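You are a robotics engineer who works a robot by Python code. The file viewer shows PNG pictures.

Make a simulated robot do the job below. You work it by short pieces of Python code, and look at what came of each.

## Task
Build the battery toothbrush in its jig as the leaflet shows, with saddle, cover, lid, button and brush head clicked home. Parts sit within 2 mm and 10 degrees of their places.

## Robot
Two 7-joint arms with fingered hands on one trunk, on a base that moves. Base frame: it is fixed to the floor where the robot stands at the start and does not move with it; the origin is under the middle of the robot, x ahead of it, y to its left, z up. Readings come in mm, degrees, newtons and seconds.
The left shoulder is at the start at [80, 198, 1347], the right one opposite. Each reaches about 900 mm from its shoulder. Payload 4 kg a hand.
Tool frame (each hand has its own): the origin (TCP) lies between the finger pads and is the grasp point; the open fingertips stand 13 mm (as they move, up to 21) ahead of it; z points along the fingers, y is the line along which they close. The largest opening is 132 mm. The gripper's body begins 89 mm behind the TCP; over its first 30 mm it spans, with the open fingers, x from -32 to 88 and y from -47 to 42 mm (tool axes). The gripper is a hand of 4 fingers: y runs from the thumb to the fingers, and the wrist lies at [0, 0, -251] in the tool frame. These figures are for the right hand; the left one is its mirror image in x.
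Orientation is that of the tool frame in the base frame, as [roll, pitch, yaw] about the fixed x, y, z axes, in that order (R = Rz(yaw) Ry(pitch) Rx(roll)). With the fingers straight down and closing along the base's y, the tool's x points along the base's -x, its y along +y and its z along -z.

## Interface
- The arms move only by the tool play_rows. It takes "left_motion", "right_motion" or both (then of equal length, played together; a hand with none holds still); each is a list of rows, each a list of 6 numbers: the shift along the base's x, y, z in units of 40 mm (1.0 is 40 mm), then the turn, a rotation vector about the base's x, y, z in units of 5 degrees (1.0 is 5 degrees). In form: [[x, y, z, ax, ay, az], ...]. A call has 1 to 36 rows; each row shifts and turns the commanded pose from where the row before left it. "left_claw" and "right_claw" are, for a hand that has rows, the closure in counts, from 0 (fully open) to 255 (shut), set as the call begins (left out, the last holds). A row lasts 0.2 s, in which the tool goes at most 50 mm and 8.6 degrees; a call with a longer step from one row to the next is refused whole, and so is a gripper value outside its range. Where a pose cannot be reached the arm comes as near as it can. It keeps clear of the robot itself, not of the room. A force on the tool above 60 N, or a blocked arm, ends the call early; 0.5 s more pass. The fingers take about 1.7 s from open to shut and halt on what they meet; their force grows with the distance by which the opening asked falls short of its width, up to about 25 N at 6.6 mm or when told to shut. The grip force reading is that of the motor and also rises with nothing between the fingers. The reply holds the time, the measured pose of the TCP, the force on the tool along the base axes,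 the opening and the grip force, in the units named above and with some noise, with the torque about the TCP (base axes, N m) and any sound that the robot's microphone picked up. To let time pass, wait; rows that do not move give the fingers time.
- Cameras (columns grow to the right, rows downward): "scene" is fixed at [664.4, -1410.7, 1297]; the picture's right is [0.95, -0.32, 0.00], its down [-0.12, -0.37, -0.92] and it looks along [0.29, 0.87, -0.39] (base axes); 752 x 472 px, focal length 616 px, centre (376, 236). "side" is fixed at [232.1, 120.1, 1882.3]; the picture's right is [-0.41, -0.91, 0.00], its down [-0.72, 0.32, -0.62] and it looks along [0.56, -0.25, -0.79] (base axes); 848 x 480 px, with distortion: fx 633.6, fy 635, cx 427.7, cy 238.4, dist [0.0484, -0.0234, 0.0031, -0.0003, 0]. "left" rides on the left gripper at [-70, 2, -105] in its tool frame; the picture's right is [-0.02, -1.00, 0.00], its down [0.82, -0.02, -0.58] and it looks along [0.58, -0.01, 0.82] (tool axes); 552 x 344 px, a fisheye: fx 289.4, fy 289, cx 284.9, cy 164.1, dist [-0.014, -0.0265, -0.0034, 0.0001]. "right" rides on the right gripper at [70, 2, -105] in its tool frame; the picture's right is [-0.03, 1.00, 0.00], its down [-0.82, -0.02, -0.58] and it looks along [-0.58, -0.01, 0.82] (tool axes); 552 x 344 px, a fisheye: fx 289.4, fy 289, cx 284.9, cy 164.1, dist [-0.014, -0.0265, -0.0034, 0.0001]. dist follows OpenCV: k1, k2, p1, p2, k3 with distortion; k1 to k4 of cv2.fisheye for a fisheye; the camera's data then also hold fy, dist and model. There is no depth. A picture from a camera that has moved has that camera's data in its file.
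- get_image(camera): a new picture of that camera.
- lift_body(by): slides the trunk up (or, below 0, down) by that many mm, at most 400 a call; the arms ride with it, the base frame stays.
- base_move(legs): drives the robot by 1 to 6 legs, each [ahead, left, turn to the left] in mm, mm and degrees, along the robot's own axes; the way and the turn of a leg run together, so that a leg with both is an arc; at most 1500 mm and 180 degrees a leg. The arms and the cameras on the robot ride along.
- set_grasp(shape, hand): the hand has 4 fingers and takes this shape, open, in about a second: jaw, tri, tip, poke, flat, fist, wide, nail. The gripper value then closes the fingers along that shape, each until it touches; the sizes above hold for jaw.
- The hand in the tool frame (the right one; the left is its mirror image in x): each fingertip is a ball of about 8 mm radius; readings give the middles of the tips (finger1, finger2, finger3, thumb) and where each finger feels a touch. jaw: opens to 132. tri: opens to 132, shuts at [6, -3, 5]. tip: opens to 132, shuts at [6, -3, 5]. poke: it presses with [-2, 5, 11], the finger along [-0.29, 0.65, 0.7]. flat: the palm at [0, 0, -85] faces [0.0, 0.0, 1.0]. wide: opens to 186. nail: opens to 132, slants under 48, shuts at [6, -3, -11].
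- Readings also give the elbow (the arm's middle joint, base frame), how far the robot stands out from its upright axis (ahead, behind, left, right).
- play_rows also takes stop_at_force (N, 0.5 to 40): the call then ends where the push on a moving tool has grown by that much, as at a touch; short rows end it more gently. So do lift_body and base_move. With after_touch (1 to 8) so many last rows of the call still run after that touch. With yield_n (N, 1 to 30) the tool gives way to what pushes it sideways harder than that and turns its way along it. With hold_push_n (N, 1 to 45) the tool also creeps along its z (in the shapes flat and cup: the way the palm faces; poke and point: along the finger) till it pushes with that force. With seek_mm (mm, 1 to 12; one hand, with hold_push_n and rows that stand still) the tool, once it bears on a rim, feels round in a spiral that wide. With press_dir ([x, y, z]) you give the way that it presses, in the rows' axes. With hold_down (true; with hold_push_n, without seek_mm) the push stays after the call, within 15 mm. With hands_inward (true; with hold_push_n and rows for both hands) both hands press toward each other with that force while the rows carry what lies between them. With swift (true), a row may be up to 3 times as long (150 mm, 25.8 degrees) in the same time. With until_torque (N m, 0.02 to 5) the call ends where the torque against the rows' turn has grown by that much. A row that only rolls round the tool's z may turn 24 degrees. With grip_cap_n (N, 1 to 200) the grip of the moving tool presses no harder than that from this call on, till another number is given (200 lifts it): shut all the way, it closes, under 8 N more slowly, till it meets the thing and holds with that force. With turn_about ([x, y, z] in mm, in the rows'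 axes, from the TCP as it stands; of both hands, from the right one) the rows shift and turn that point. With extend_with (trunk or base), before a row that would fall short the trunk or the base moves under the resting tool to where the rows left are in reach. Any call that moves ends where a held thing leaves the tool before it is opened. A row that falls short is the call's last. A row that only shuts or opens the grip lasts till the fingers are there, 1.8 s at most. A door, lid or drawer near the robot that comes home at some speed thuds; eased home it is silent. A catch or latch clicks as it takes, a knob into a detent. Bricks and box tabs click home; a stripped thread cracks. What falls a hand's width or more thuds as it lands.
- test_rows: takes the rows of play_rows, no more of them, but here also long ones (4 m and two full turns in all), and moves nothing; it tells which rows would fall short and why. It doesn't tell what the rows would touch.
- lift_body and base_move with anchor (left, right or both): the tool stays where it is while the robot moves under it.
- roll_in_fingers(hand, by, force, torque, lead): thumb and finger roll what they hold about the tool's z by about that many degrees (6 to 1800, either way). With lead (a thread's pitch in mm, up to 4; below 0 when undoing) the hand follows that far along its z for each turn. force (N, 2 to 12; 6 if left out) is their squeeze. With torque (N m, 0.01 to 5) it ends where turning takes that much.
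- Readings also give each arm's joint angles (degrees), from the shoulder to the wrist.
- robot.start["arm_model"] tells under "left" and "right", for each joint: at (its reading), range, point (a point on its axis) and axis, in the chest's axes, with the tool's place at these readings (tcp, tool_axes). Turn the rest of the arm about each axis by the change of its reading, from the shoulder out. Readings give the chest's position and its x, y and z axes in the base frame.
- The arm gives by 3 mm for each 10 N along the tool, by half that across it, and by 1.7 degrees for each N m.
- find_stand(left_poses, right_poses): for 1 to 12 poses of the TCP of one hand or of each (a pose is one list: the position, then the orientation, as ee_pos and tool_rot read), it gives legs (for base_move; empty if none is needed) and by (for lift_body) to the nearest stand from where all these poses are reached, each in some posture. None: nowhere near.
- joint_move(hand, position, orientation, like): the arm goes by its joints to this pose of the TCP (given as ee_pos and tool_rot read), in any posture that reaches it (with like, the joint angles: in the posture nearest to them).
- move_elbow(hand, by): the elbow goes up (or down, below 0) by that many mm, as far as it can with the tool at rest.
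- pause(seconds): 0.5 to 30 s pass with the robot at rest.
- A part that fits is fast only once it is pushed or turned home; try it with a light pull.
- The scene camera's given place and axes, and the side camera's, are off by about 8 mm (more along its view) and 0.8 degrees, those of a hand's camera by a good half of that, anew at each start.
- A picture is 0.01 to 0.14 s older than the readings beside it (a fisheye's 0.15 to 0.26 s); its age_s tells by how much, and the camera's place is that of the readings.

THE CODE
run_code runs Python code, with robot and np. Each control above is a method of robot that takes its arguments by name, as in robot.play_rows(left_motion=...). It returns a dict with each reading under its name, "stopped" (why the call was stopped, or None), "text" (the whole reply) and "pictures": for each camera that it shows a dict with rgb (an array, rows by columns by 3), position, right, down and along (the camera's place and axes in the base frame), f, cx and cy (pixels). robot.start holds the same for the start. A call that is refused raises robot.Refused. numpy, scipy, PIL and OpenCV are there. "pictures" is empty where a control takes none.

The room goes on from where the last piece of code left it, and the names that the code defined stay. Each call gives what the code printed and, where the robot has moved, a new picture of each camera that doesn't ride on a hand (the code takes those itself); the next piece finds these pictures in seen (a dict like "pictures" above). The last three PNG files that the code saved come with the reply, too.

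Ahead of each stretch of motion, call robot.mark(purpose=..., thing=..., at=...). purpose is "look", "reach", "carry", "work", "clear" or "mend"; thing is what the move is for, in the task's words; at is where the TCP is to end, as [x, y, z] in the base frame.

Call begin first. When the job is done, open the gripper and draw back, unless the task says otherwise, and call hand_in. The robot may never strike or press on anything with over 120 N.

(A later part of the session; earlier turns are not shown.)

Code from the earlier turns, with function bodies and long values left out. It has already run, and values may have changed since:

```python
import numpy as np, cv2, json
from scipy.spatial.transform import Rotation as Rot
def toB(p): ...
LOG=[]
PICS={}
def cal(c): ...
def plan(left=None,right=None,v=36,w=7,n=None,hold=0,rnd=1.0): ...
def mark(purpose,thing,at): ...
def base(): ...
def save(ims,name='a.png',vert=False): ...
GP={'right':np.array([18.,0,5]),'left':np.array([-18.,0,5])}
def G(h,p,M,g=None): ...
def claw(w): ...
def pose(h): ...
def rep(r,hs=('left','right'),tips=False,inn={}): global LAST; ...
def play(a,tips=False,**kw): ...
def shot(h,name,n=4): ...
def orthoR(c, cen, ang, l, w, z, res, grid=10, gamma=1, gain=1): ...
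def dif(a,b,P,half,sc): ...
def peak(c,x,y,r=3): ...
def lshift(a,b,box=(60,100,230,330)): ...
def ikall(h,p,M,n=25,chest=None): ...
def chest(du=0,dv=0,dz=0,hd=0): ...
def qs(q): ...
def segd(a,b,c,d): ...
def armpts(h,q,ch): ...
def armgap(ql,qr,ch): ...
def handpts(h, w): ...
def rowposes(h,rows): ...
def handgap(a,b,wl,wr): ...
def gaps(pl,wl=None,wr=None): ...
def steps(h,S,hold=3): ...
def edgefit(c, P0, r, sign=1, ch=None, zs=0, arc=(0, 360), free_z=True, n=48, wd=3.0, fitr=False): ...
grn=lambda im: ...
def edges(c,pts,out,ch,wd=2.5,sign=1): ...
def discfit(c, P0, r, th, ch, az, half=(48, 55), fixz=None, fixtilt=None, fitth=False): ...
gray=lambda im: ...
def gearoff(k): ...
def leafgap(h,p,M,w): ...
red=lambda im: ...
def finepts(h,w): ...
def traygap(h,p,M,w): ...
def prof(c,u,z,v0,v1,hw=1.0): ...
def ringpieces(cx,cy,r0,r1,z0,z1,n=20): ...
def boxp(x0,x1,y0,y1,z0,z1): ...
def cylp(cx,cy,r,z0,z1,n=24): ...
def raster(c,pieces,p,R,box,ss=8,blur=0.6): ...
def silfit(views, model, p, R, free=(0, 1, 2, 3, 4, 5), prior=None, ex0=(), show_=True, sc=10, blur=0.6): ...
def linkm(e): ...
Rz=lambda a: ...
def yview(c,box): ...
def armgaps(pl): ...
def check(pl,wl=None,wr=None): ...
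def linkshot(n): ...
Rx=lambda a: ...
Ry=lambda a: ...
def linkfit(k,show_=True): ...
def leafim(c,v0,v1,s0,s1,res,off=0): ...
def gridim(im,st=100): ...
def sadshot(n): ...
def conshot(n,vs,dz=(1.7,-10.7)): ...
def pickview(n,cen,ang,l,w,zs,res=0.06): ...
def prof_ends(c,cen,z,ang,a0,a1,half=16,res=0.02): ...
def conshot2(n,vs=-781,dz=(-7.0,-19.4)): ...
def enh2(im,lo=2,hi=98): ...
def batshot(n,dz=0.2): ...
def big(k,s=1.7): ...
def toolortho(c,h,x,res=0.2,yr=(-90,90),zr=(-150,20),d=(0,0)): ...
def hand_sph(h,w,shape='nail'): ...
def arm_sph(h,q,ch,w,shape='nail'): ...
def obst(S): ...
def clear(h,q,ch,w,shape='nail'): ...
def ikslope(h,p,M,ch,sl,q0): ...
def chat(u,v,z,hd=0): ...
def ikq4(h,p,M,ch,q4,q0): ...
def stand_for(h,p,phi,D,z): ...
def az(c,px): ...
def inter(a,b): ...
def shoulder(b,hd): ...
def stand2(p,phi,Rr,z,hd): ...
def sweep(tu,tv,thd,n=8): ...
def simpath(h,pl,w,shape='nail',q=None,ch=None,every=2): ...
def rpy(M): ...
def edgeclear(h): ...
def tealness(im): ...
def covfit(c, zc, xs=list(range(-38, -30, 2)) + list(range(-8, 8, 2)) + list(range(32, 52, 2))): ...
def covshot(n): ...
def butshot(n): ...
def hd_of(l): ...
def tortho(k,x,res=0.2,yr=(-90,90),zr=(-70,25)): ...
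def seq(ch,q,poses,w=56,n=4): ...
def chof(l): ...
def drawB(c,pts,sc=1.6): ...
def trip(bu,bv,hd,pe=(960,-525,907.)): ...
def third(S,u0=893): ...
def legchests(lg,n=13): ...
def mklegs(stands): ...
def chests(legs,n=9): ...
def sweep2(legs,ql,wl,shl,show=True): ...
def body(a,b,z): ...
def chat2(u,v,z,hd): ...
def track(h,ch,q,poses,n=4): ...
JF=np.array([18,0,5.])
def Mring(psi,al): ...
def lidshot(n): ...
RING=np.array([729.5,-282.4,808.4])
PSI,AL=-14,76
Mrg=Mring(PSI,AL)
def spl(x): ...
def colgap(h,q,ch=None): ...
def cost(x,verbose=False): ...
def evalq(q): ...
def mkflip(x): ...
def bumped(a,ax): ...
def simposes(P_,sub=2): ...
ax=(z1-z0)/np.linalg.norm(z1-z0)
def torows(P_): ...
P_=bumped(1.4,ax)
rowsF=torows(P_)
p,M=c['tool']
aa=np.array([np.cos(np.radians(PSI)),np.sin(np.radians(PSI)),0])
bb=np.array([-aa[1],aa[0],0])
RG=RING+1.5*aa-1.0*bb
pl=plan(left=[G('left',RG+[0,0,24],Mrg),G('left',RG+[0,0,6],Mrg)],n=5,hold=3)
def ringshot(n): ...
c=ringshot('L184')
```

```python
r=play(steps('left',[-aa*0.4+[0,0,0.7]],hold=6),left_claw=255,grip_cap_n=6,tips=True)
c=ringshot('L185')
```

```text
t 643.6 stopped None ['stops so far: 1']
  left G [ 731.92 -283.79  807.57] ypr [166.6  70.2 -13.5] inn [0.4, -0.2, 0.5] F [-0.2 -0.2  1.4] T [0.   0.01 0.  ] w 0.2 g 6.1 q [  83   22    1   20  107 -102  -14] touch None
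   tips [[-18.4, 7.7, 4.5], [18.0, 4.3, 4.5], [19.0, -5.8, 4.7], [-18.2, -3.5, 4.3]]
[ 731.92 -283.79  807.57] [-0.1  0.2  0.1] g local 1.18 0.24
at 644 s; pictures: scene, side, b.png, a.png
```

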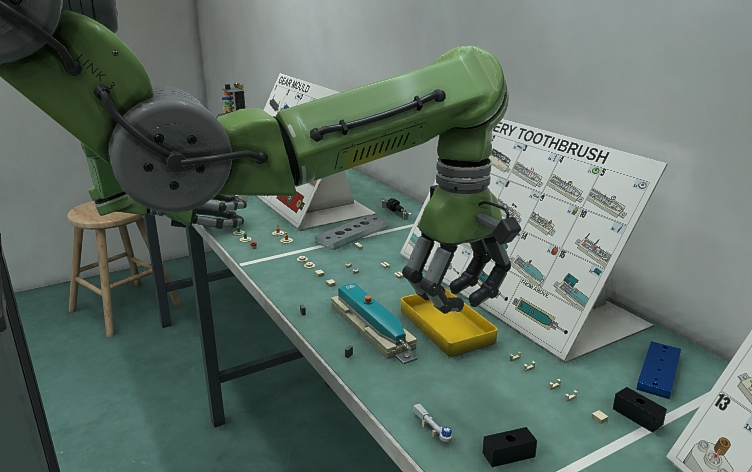

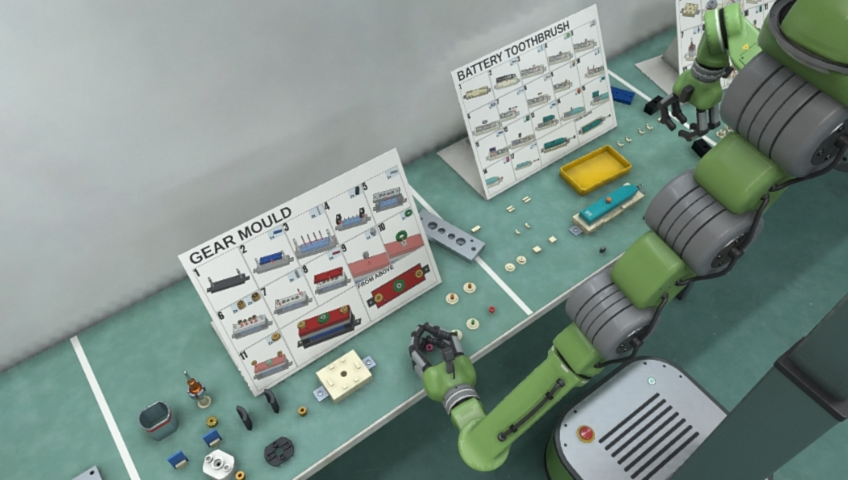

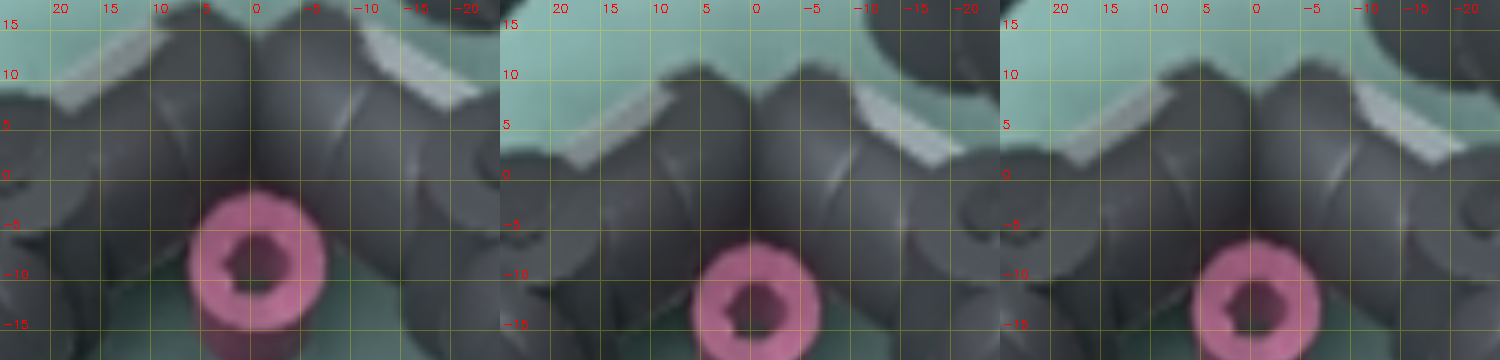

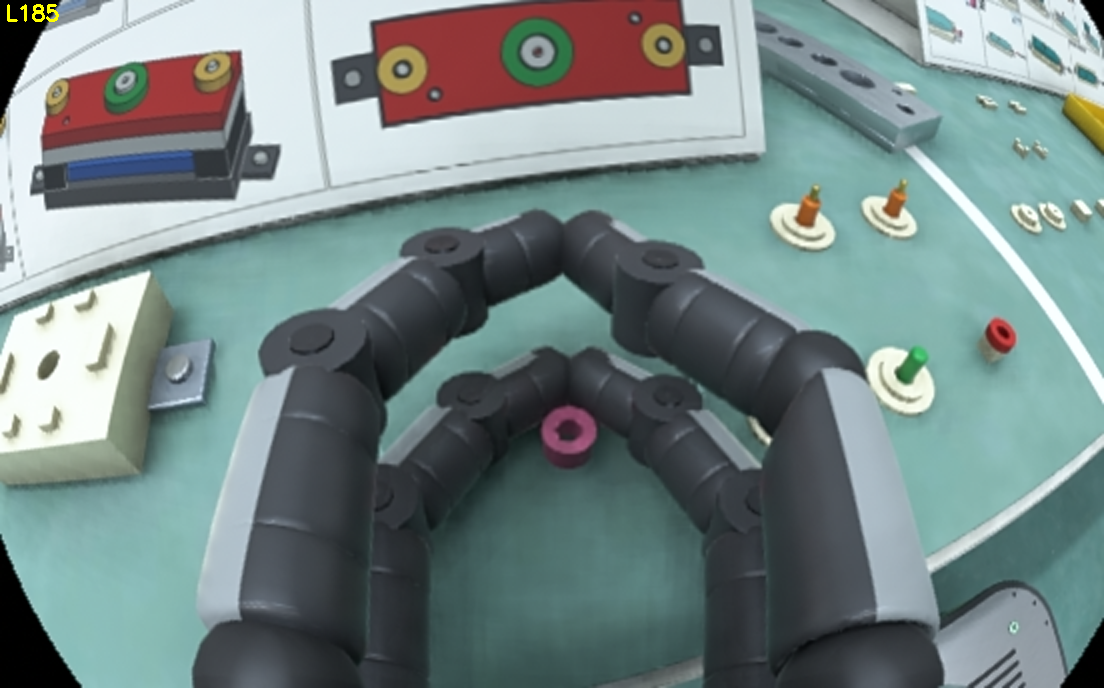

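```python
for i,l in enumerate(LOG):
    if l.get('time') and (425<l['time']<470):
        for h in('right',):
            if l.get(h+'_touch'): print(i,l['time'],h,l[h+'_shape'],l[h+'_width'],l[h+'_grip_force'],toB(np.array(l[h+'_ee_pos'])).round(1),l[h+'_touch'],l[h+'_fingertips'])
print()
for i,l in enumerate(LOG[:45]):
    for h in('right',):
        if l.get(h+'_touch'): print(i,l['time'],h,l[h+'_shape'],l[h+'_width'],l[h+'_grip_force'],toB(np.array(l[h+'_ee_pos'])).round(1),l[h+'_touch'],l[h+'_fingertips'])
save([tortho('L161',-18,0.12,(-60,60),(-40,20)),tortho('L162',-18,0.12,(-60,60),(-40,20))],'a.png',vert=True)
save([big('R117',1.4),big('R118',1.4)],'b.png')
```

```text
214 437.0 right nail 1.9 8.5 [  894.9 -1016.7   807.7] [[17.4, 5.7, -3.7], None, None, [19.8, -4.7, -4.0]] [[18.2, 10.7, -10.9], [-17.7, 5.7, -12.4], [-17.8, -6.2, -11.5], [18.1, -10.4, -11.4]]
215 438.1 right nail 0.5 8.6 [  893.5 -1016.7   816.4] [[17.8, 4.7, -3.9], None, None, [18.9, -5.2, -2.9]] [[18.2, 10.7, -10.9], [-17.7, 5.7, -12.4], [-18.5, -4.6, -11.3], [18.8, -10.2, -9.8]]
216 443.8 right nail 0.5 7.8 [ 760.3 -738.   837. ] [[17.7, 4.8, -3.6], None, None, [19.1, -4.9, -2.7]] [[18.2, 10.7, -10.9], [-17.7, 5.7, -12.4], [-18.5, -4.6, -11.3], [18.8, -10.2, -9.8]]
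217 445.6 right nail 0.5 8.3 [ 756.8 -736.9  830.1] [[18.1, 5.0, -3.7], None, None, [18.2, -4.7, -3.0]] [[18.2, 10.7, -10.9], [-17.7, 5.7, -12.4], [-18.5, -4.6, -11.3], [18.8, -10.2, -9.8]]
218 447.0 right nail 0.5 7.7 [ 757.9 -737.6  827.8] [[18.2, 5.1, -3.6], None, None, [19.4, -5.3, -3.3]] [[18.2, 10.7, -10.9], [-17.7, 5.7, -12.4], [-18.5, -4.6, -11.3], [18.8, -10.2, -9.8]]
219 448.8 right nail 0.8 8.0 [ 756.  -737.2  823.5] [[18.8, 5.8, -3.6], None, None, [19.1, -4.6, -3.9]] [[18.5, 10.2, -10.1], [-17.7, 5.7, -12.4], [-17.7, -5.3, -12.3], [18.0, -9.9, -10.5]]
220 449.3 right nail 0.8 7.7 [ 756.6 -736.8  823.8] [[18.1, 5.5, -2.7], None, None, [19.0, -4.5, -3.7]] [[18.5, 10.2, -10.1], [-17.7, 5.7, -12.4], [-17.7, -5.3, -12.3], [18.0, -9.9, -10.5]]
226 459.4 right nail 2.0 8.3 [  894.7 -1056.    805.9] [[15.8, 4.8, -4.0], None, None, [16.9, -4.9, -5.1]] [[17.9, 9.5, -9.8], [-17.9, 5.5, -11.9], [-18.0, -6.1, -12.5], [17.7, -10.4, -11.6]]
227 460.5 right nail 1.3 8.4 [  895.8 -1054.9   815.9] [[17.1, 5.4, -3.5], None, None, [17.5, -4.5, -5.0]] [[17.9, 9.5, -9.8], [-17.9, 5.5, -11.9], [-18.0, -6.1, -12.5], [18.2, -9.5, -10.4]]
228 463.8 right nail 1.3 7.9 [ 768.4 -738.5  834.8] [[17.2, 4.0, -3.9], None, None, [16.6, -4.8, -5.3]] [[17.9, 9.5, -9.8], [-17.9, 5.5, -11.9], [-18.0, -6.1, -12.5], [18.2, -9.5, -10.4]]
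229 465.5 right nail 1.3 7.9 [ 769.9 -740.3  828.2] [[16.9, 3.9, -4.0], None, None, [16.4, -5.0, -5.2]] [[17.9, 9.5, -9.8], [-17.9, 5.5, -11.9], [-18.0, -6.1, -12.5], [18.2, -9.5, -10.4]]
230 467.5 right nail 1.3 8.2 [ 770.4 -736.8  823.1] [[16.5, 3.8, -3.9], None, None, [17.8, -5.4, -4.9]] [[17.9, 9.5, -9.8], [-17.9, 5.5, -11.9], [-18.0, -6.1, -12.5], [18.2, -9.5, -10.4]]
231 468.3 right nail 1.3 7.9 [ 769.6 -738.3  824. ] [[16.6, 3.9, -4.0], None, None, [17.9, -5.1, -5.4]] [[17.9, 9.5, -9.8], [-17.9, 5.5, -11.9], [-18.0, -6.1, -12.5], [18.2, -9.5, -10.4]]

6 20.1 right tip 35.1 0.1 [1067.9   59.1  818.5] [[22.9, 23.4, 14.3], None, None, None] [[18.1, 24.3, 4.8], [-17.0, 24.7, 5.6], [-17.4, -25.2, 5.7], [18.1, -25.4, 4.4]]
8 23.1 right tip 10.7 5.1 [1065.3   58.3  821.5] [[19.2, 8.5, 6.0], None, None, [19.9, -7.1, 6.1]] [[18.1, 12.0, 3.5], [-17.8, 4.6, 4.6], [-17.9, -5.3, 3.9], [18.1, -11.4, 4.6]]
9 23.6 right tip 8.0 5.4 [1065.5   59.9  823.6] [[18.8, 6.9, 7.1], None, None, [18.7, -7.2, 7.0]] [[17.9, 12.1, 3.6], [-17.9, 5.9, 3.8], [-18.0, -6.4, 4.2], [18.1, -11.4, 4.6]]
15 32.7 right nail 7.0 7.1 [1065.6   56.3  802.3] [[18.5, 10.6, -11.2], None, None, [18.4, -9.2, -10.5]] [[17.6, 16.2, -10.9], [-17.8, 4.9, -10.5], [-17.8, -5.8, -10.4], [18.2, -15.5, -10.8]]
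16 33.2 right nail 5.5 7.3 [1065.7   56.3  802.6] [[18.8, 10.2, -9.6], None, None, [18.6, -8.4, -9.4]] [[18.7, 15.0, -11.0], [-17.8, 4.9, -10.5], [-17.8, -5.8, -10.4], [18.0, -14.0, -10.5]]
17 34.8 right nail 5.8 7.2 [1065.    57.1  827.4] [[18.7, 10.1, -10.5], None, None, [18.1, -8.5, -9.4]] [[18.7, 15.0, -11.0], [-17.8, 4.9, -10.5], [-17.8, -5.8, -10.4], [17.8, -15.4, -11.1]]
18 38.6 right nail 5.8 6.2 [836.5 190.2 984.5] [[17.9, 9.4, -10.0], None, None, [17.5, -9.3, -9.1]] [[18.7, 15.0, -11.0], [-17.8, 4.9, -10.5], [-17.8, -5.8, -10.4], [17.8, -15.4, -11.1]]
19 40.9 right nail 5.8 6.7 [782.7 -97.8 985.9] [[18.5, 10.3, -9.8], None, None, [17.7, -8.3, -10.0]] [[18.7, 15.0, -11.0], [-17.8, 4.9, -10.5], [-17.8, -5.8, -10.4], [17.8, -15.4, -11.1]]
20 41.7 right nail 5.8 6.9 [ 783.2 -100.1  986.2] [[19.5, 9.6, -9.8], None, None, [17.7, -9.0, -8.8]] [[18.7, 15.0, -11.0], [-17.8, 4.9, -10.5], [-17.8, -5.8, -10.4], [17.8, -15.4, -11.1]]
21 44.8 right nail 5.8 7.0 [796.4 -44.1 964.1] [[18.9, 10.1, -9.5], None, None, [18.5, -8.6, -8.9]] [[18.7, 15.0, -11.0], [-17.8, 4.9, -10.5], [-17.8, -5.8, -10.4], [17.8, -15.4, -11.1]]
22 45.7 right nail 5.8 7.2 [796.3 -44.  964.1] [[18.8, 9.9, -10.1], None, None, [18.6, -8.7, -9.3]] [[18.7, 15.0, -11.0], [-17.8, 4.9, -10.5], [-17.8, -5.8, -10.4], [17.8, -15.4, -11.1]]
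23 47.8 right nail 5.8 6.6 [796.4 -44.1 964. ] [[19.3, 10.3, -10.7], None, None, [18.0, -8.4, -9.2]] [[18.7, 15.0, -11.0], [-17.8, 4.9, -10.5], [-17.8, -5.8, -10.4], [17.8, -15.4, -11.1]]
24 49.1 right nail 5.8 7.3 [796.3 -44.  964.1] [[18.6, 10.9, -10.4], None, None, [17.9, -8.9, -9.0]] [[18.7, 15.0, -11.0], [-17.8, 4.9, -10.5], [-17.8, -5.8, -10.4], [17.8, -15.4, -11.1]]
25 51.2 right nail 5.8 6.9 [796.3 -44.  964.1] [[19.5, 9.7, -9.9], None, None, [18.0, -9.0, -9.5]] [[18.7, 15.0, -11.0], [-17.8, 4.9, -10.5], [-17.8, -5.8, -10.4], [17.8, -15.4, -11.1]]
26 52.5 right nail 5.8 6.6 [796.5 -44.  964.1] [[19.1, 10.4, -9.5], None, None, [17.7, -8.8, -8.6]] [[18.7, 15.0, -11.0], [-17.8, 4.9, -10.5], [-17.8, -5.8, -10.4], [17.8, -15.4, -11.1]]
27 54.2 right nail 6.1 7.1 [796.4 -44.1 964.1] [[18.8, 9.9, -8.5], None, None, [17.7, -8.5, -11.2]] [[18.4, 16.0, -9.8], [-17.8, 4.9, -10.5], [-17.8, -5.8, -10.4], [18.0, -13.9, -11.4]]
28 57.5 right nail 4.5 6.8 [796.5 -44.  964.1] [[17.6, 8.8, -9.1], None, None, [16.8, -9.3, -6.3]] [[18.0, 14.4, -10.5], [-18.7, 5.8, -10.3], [-18.4, -6.2, -9.4], [18.0, -14.5, -10.0]]
29 63.1 right nail 4.3 6.7 [ 782.5 -925.5  963.2] [[19.4, 8.8, -9.4], None, None, [16.2, -8.5, -6.1]] [[18.0, 14.4, -10.5], [-18.7, 5.8, -10.3], [-18.4, -6.2, -9.4], [19.4, -14.2, -10.7]]
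30 63.9 right nail 4.3 7.0 [ 782.5 -925.3  963.2] [[18.5, 9.1, -9.3], None, None, [17.4, -8.7, -5.5]] [[18.0, 14.4, -10.5], [-18.7, 5.8, -10.3], [-18.4, -6.2, -9.4], [19.4, -14.2, -10.7]]
31 66.4 right nail 4.3 7.1 [ 765.  -970.1  816.4] [[17.6, 8.9, -8.9], None, None, [17.3, -8.7, -5.7]] [[18.0, 14.4, -10.5], [-18.7, 5.8, -10.3], [-18.4, -6.2, -9.4], [19.4, -14.2, -10.7]]
32 68.9 right nail 4.4 6.9 [ 767.5 -972.6  806.7] [[17.5, 9.5, -9.8], None, None, [17.6, -8.9, -6.0]] [[18.0, 14.4, -10.5], [-18.7, 5.8, -10.3], [-18.4, -6.2, -9.4], [19.4, -14.2, -10.7]]
at 644 s; pictures: a.png, b.png
```

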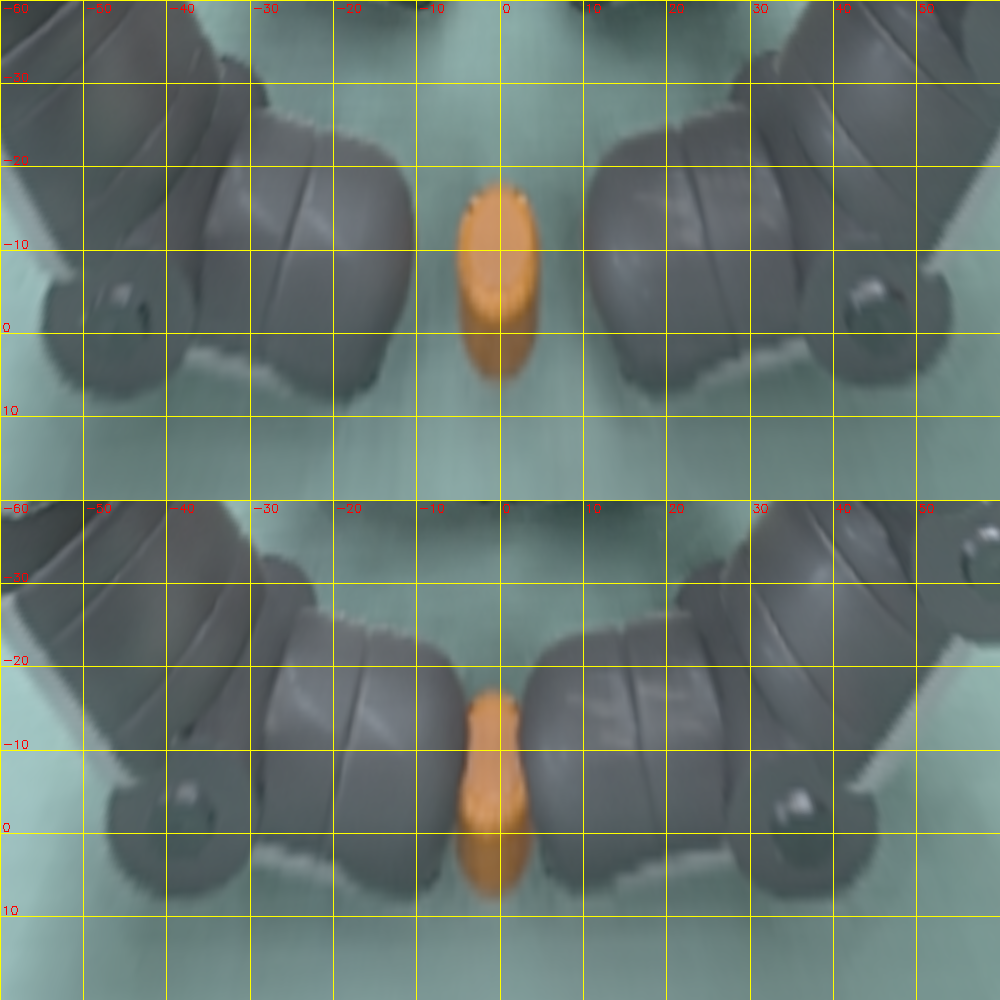

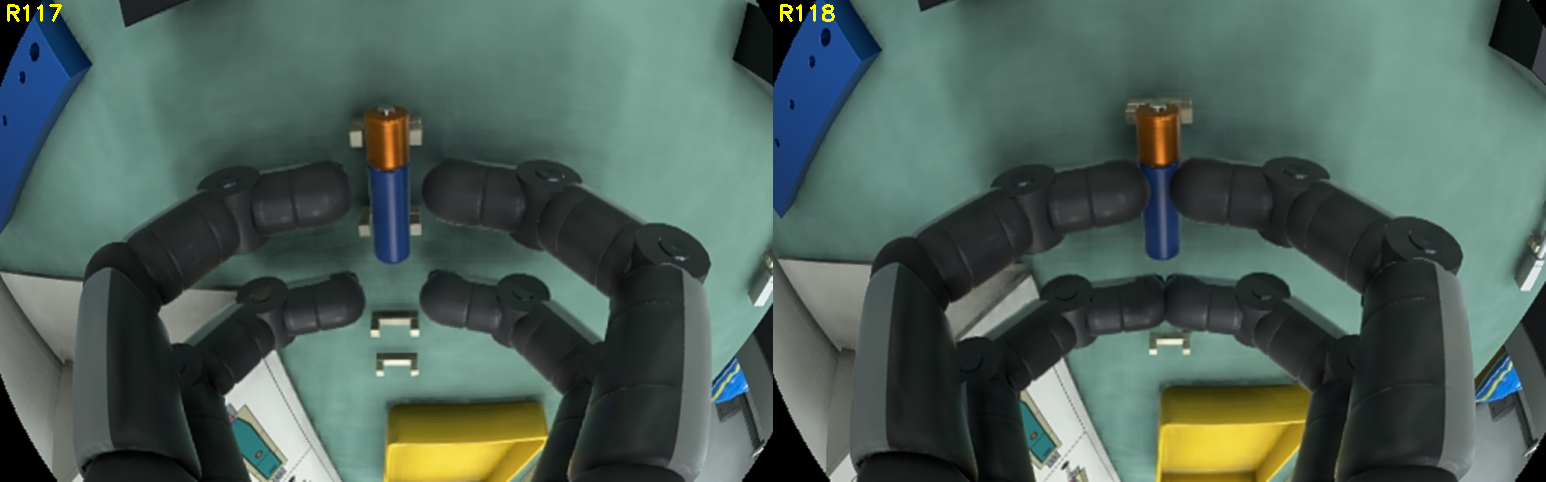

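```python
c=cal(PICS['L185'])
save([orthoR(c,RG[:2],PSI,(-30,6),(-25,25),z,0.1,grid=5,gamma=0.8) for z in (800,808)],'c.png')
RG2=RG-12.9*aa-0.4*bb;NR=np.array([18,0,-5.5]);GP['left']=NR
mark('mend','ring',G('left',RG2+[0,0,-1],Mrg,NR)[0])
p,M=pose('left');tg=G('left',RG2+[0,0,38],Mrg,NR)[0];print(tg-p)
r=play(steps('left',[[0,0,8],[0,0,14],(tg-p)*[.6,.6,0]+[0,0,11],(tg-p)*[.4,.4,1]+[0,0,-33]],hold=0))
r=robot.set_grasp(shape='nail',hand='left');rep(r,['left'])
c=shot('left','L186',8);save([big('L186',2)],'a.png')
save([orthoR(c,RG2[:2],PSI,(-18,25),(-70,25),z,0.13,grid=5,gamma=0.8) for z in (800,808)],'b.png')
```

```text
[-3.99  0.29 36.28]
t 644.8 stopped None ['stops so far: 1']
  left G [ 717.69 -281.07  846.47] ypr [166.7  70.2 -13.5] inn [-0.9, -0.1, 0.1] F [-0.2  0.5 -0.6] T [ 0.01 -0.    0.01] w 0.2 g 6.2 q [  84    4   20   33  108 -108    1] touch None
t 645.7 stopped None ['stops so far: 1']
  left G [ 717.69 -281.07  846.47] ypr [166.7  70.2 -13.5] inn None F [-0.3 -0.4 -0.8] T [-0.01  0.01 -0.02] w 120.6 g 0.2 q [  84    4   20   33  108 -108    1] touch None
at 646 s; pictures: scene, side, c.png, a.png, b.png
```

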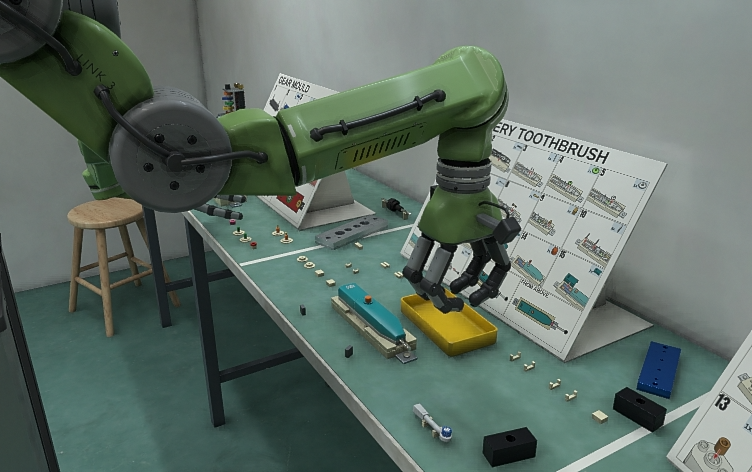

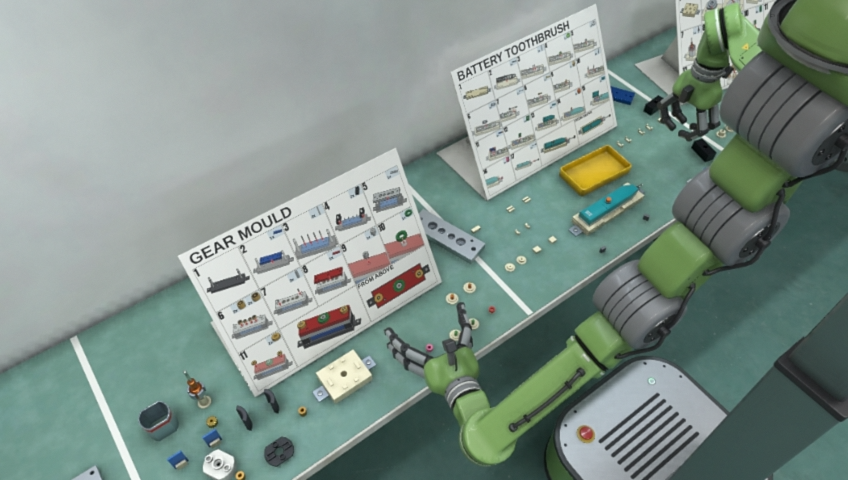

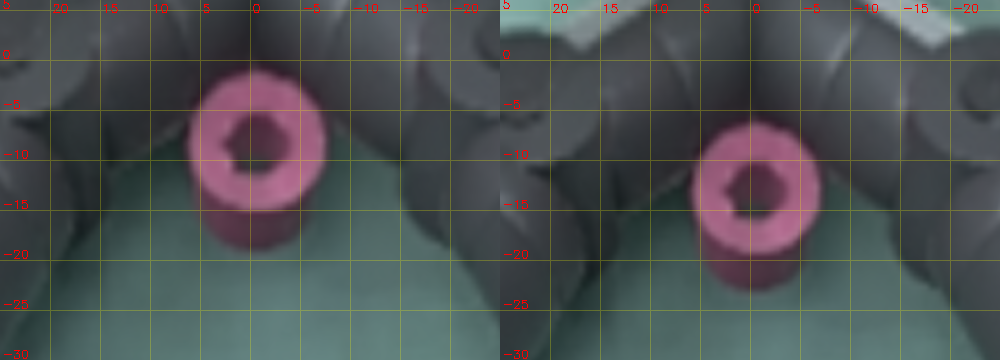

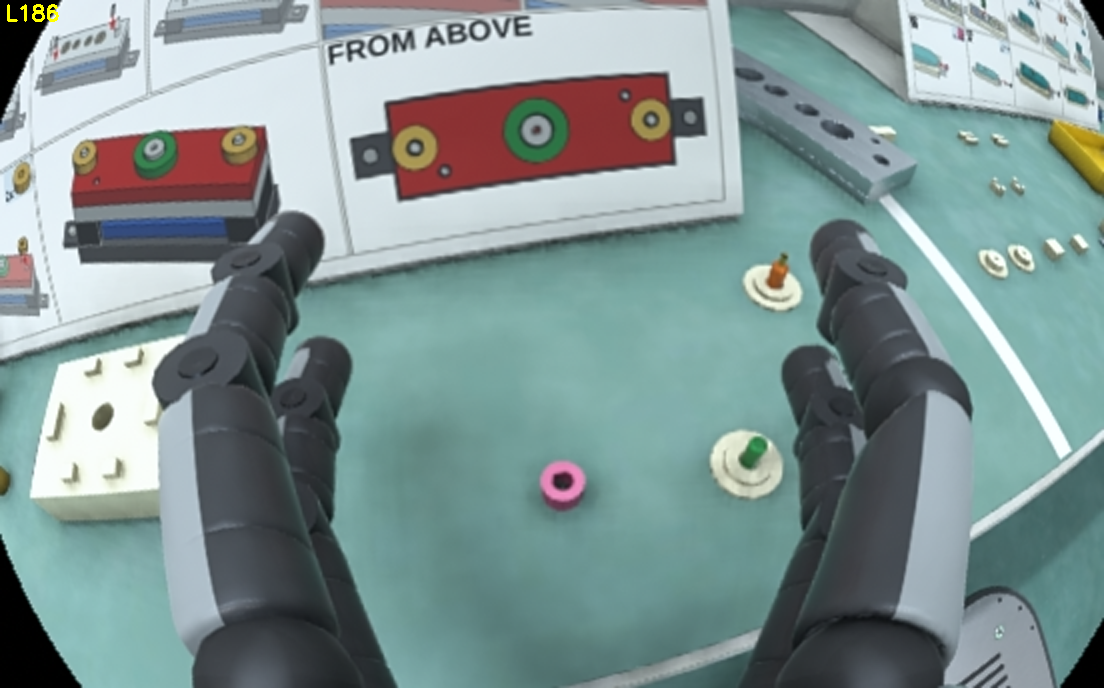

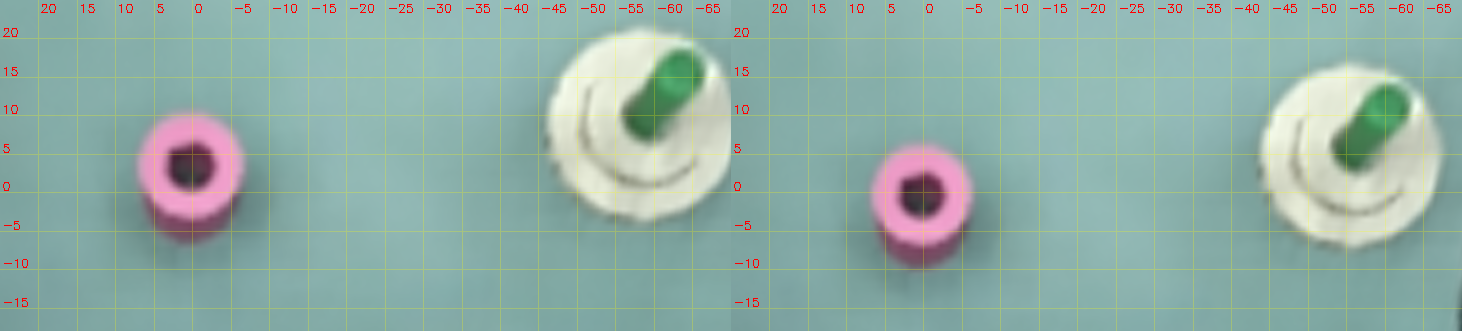

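```python
RG2=RG2-0.2*aa+0.3*bb
p,M=pose('left');d=G('left',RG2+[0,0,4.5],Mrg,NR)[0]-p+1.0*aa*0;print(d)
f=np.array([.01,.02,.03,.04,.06,.1,.2,.26,.2,.08])
r=play(steps('left',[d*x for x in f/f.sum()],hold=3),left_claw=claw(22),tips=True)
def ringshot(n):
    c=shot('left',n,8);p,M=c['tool'];g=p+M@NR;b=p+M@np.array([18,0,-11.]);print(g,np.degrees(Rot.from_matrix(M@Mrg.T).as_rotvec()).round(1),'g local',((g-RG2)@aa).round(2),((g-RG2)@bb).round(2),'ball',((b-RG2)@aa).round(2),b[2].round(2))
    save([orthoR(c,RG2[:2],PSI,(-18,18),(-25,25),z,0.1,grid=5,gamma=0.8) for z in (800,808,b[2])],'b.png');save([big(n,2)],'a.png');return c
c=ringshot('L187')
```

```text
[  0.22   0.37 -33.54]
t 650.6 stopped None ['stops so far: 1']
  left G [ 717.78 -280.97  813.08] ypr [166.6  70.2 -13.5] inn [-0.5, -0.9, 0.5] F [-0.1  0.1 -0.3] T [-0.02  0.05 -0.03] w 21.4 g 0.1 q [  84   19    5   22  107 -103  -12] touch None
   tips [[-17.9, 19.0, -11.1], [18.3, 19.1, -11.6], [17.9, -19.5, -11.0], [-16.9, -18.6, -11.7]]
[ 717.78 -280.97  813.08] [-0.1  0.2  0.1] g local -0.12 -0.35 ball -5.45 814.42
at 651 s; pictures: scene, side, b.png, a.png
```

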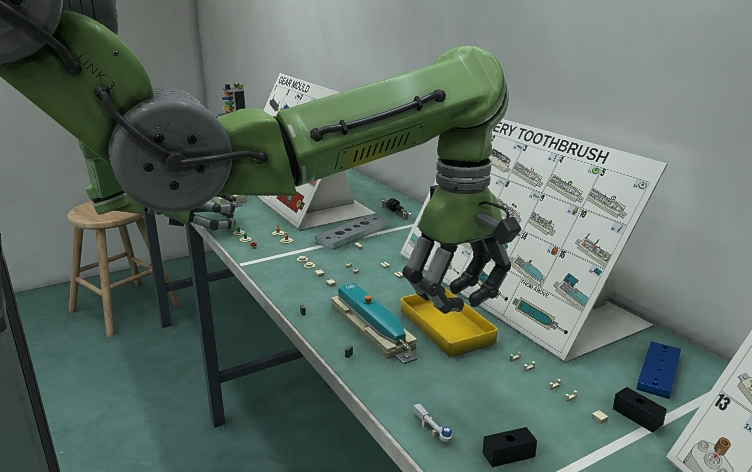

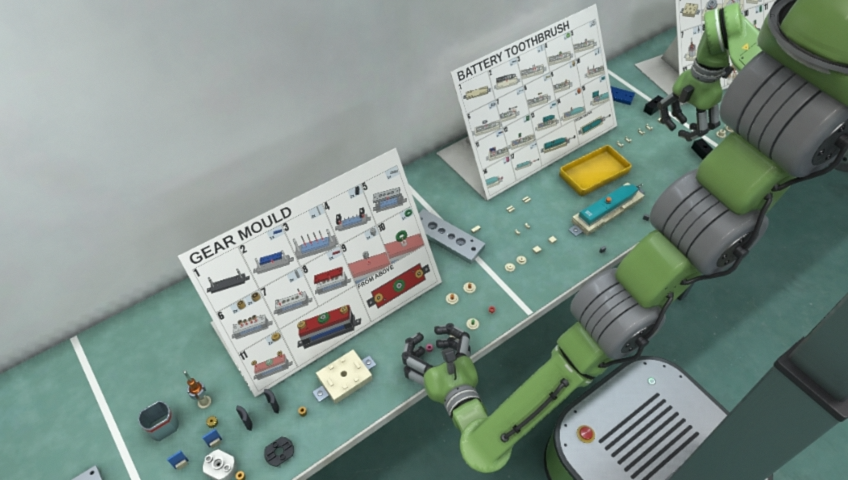

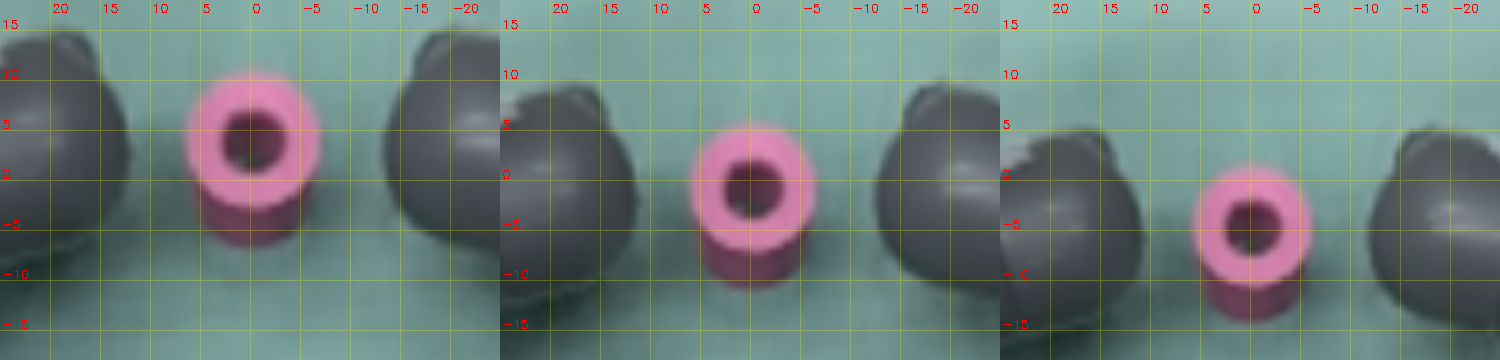

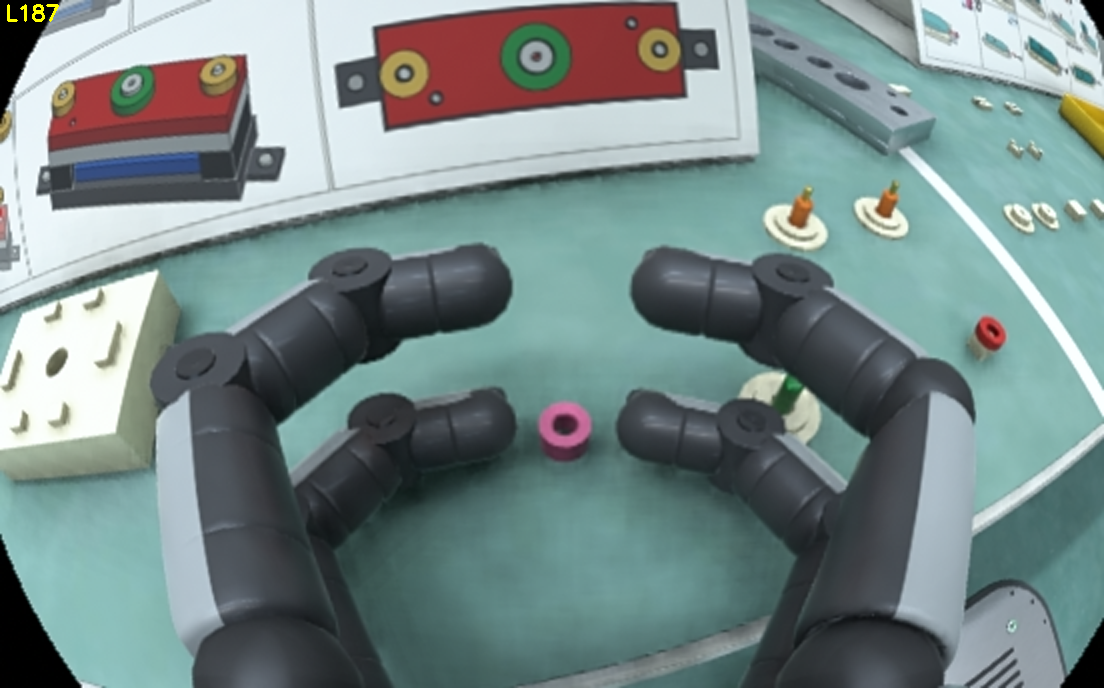

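```python
pl=steps('left',[[0,0,-2],[0,0,-1.8],[0,0,-1.2],[0,0,-0.8],[0,0,-0.6],[0,0,-0.5]],hold=3)
print(robot.test_rows(**pl)['text'][:200])
r=play(pl,stop_at_force=1.8,tips=True);print(base())
c=ringshot('L188')
```

```text
every row is in reach
left fingertips at the last pose, as now bent (base frame): [[764.0, -106.0, 843.0], [756.0, -106.0, 808.0], [754.0, -144.0, 808.0], [763.0, -144.0, 843.0]]
t 652.8 stopped None ['stops so far: 1']
  left G [ 717.76 -281.01  806.4 ] ypr [166.6  70.2 -13.6] inn [-0.1, -0.2, 1.0] F [ 0.1 -0.   0.2] T [ 0.02 -0.    0.03] w 21.4 g 0.0 q [  84   29   -4   14  106 -101  -19] touch None
   tips [[-17.9, 19.0, -11.1], [18.3, 19.1, -11.6], [17.9, -19.5, -11.0], [-16.9, -18.6, -11.7]]
(array([ 374.02, -770.3 , 1426.6 ]), np.float64(0.20440398101966473))
[ 717.76 -281.01  806.4 ] [-0.1  0.2  0. ] g local -0.13 -0.39 ball -5.46 807.75
at 653 s; pictures: scene, side, b.png, a.png
```

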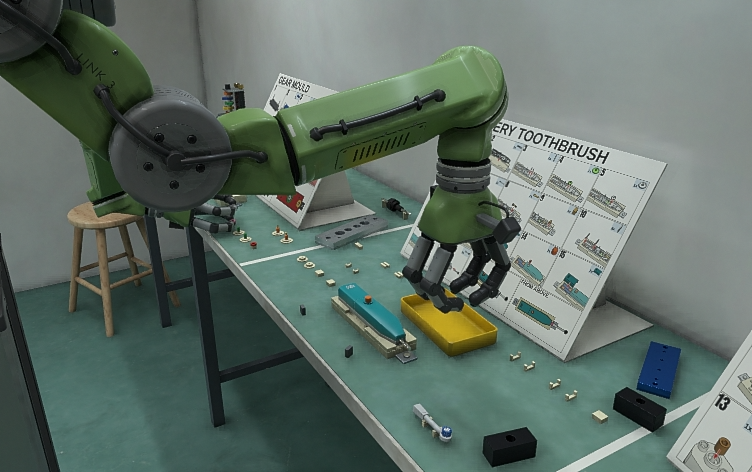

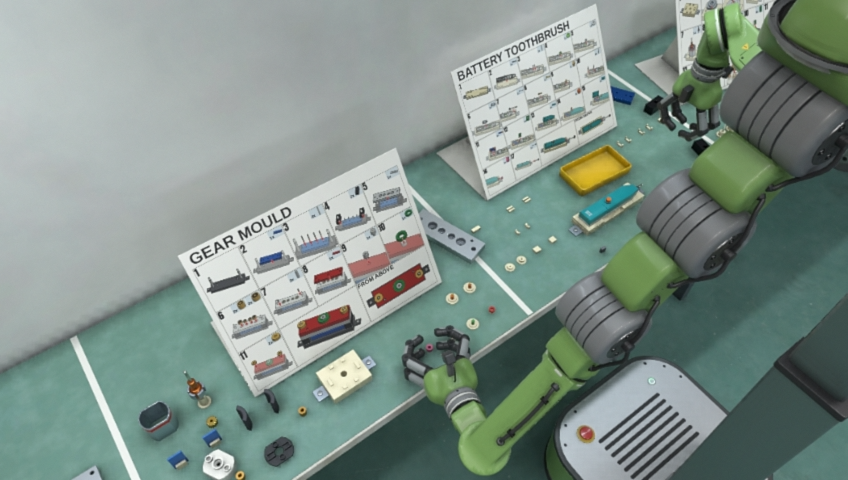

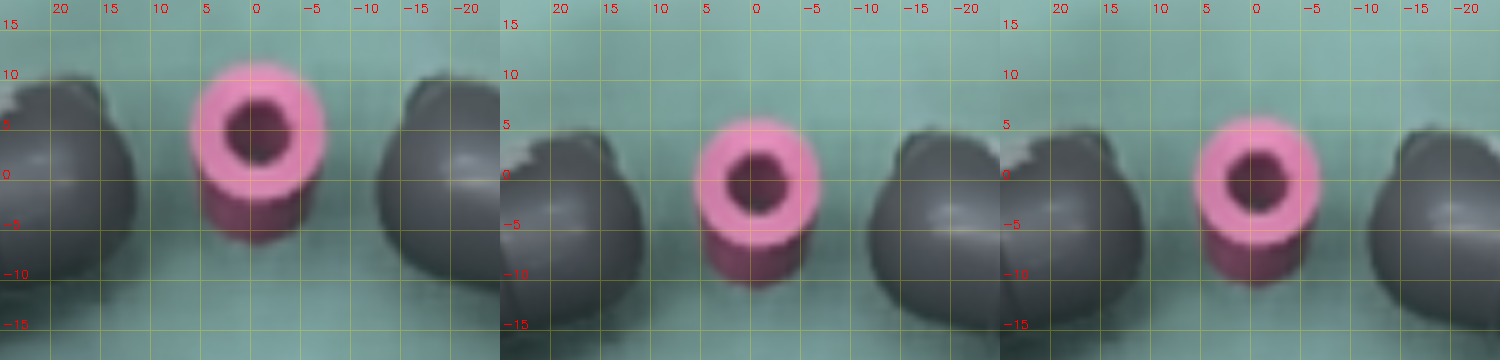

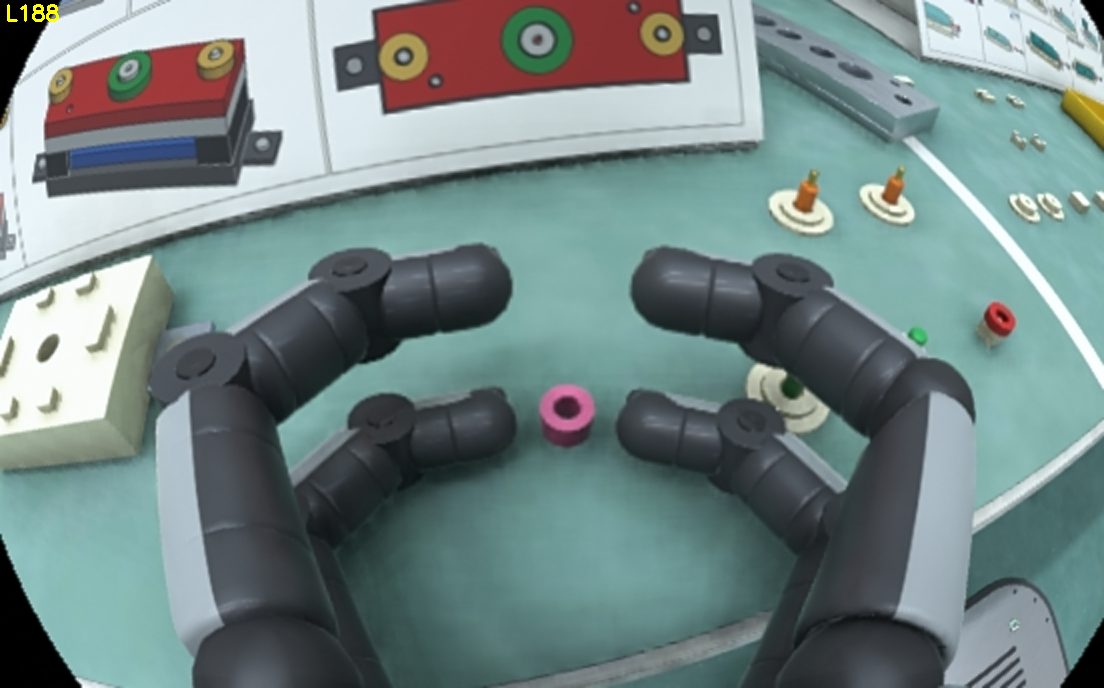

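```python
r=play(steps('left',[aa*0.7+[0,0,-0.1]],hold=6),left_claw=255,grip_cap_n=5,tips=True)
c=ringshot('L189')
```

```text
t 655.1 stopped None ['stops so far: 1']
  left G [ 718.27 -281.15  806.47] ypr [166.6  70.2 -13.6] inn [-0.8, 0.1, 0.8] F [-0.4 -0.1  0.4] T [-0.01  0.01  0.02] w 1.6 g 4.8 q [  84   29   -4   14  106 -101  -19] touch [None, [16.6, 6.7, -2.7], [17.2, -6.7, -1.3], None]
   tips [[-17.3, 4.7, -11.9], [18.4, 11.3, -9.8], [17.5, -10.5, -9.5], [-18.1, -7.1, -11.6]]
[ 718.27 -281.15  806.47] [-0.1  0.2  0. ] g local 0.41 -0.41 ball -4.93 807.82
at 655 s; pictures: scene, side, b.png, a.png
```

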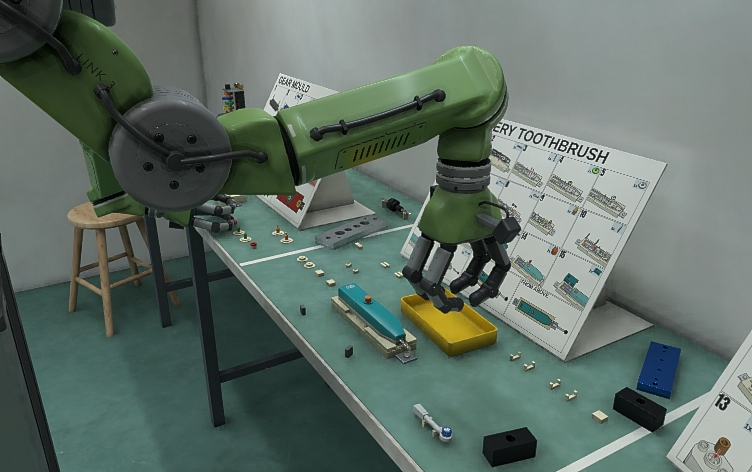

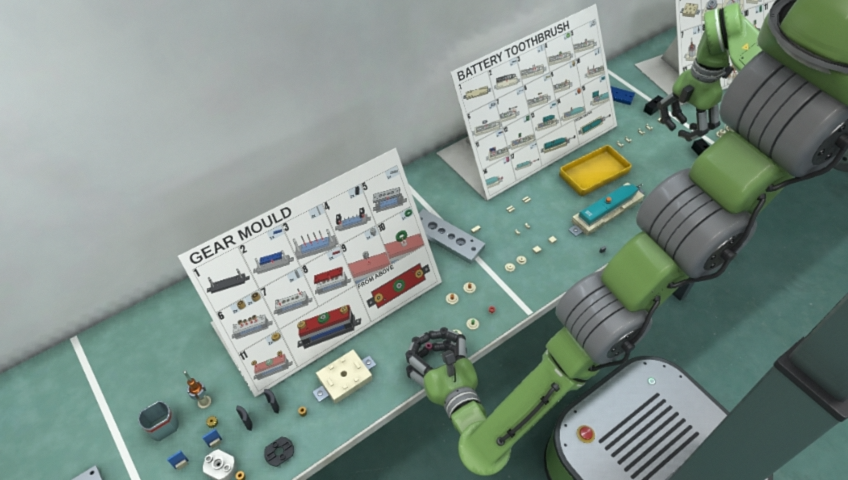

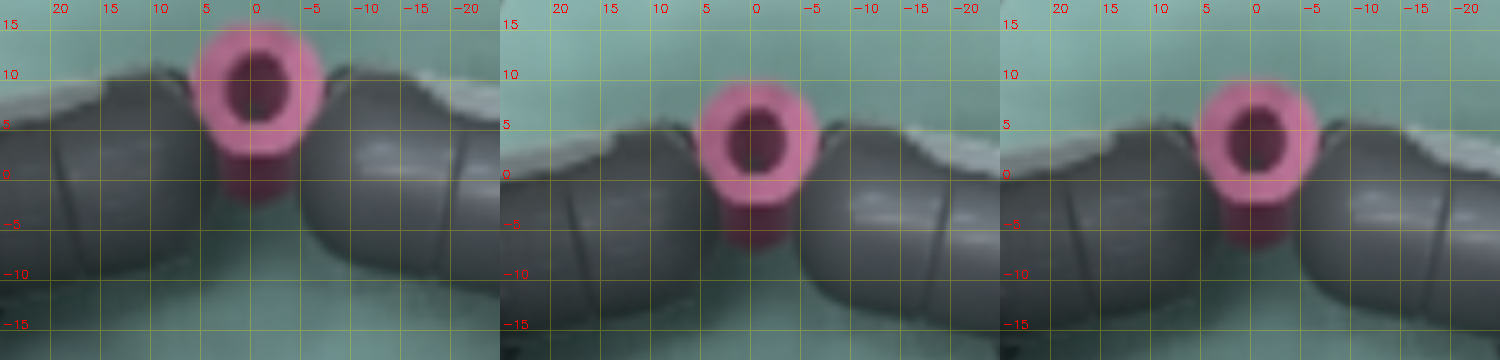

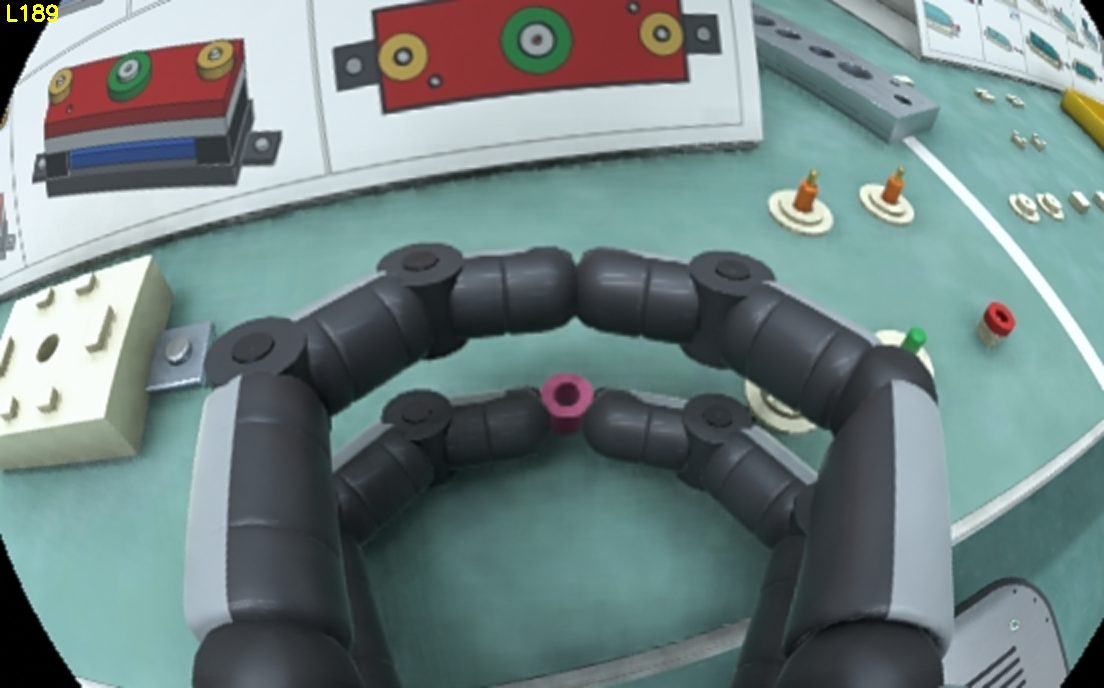

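```python
print(PSI,RG2,aa,bb,NR)
c=ringshot('L190')
```

```text
-14 [ 717.98 -280.66  808.4 ] [ 0.97 -0.24  0.  ] [0.24 0.97 0.  ] [18.   0.  -5.5]
[ 718.27 -281.15  806.47] [-0.1  0.2  0. ] g local 0.41 -0.41 ball -4.93 807.82
at 655 s; pictures: b.png, a.png
```

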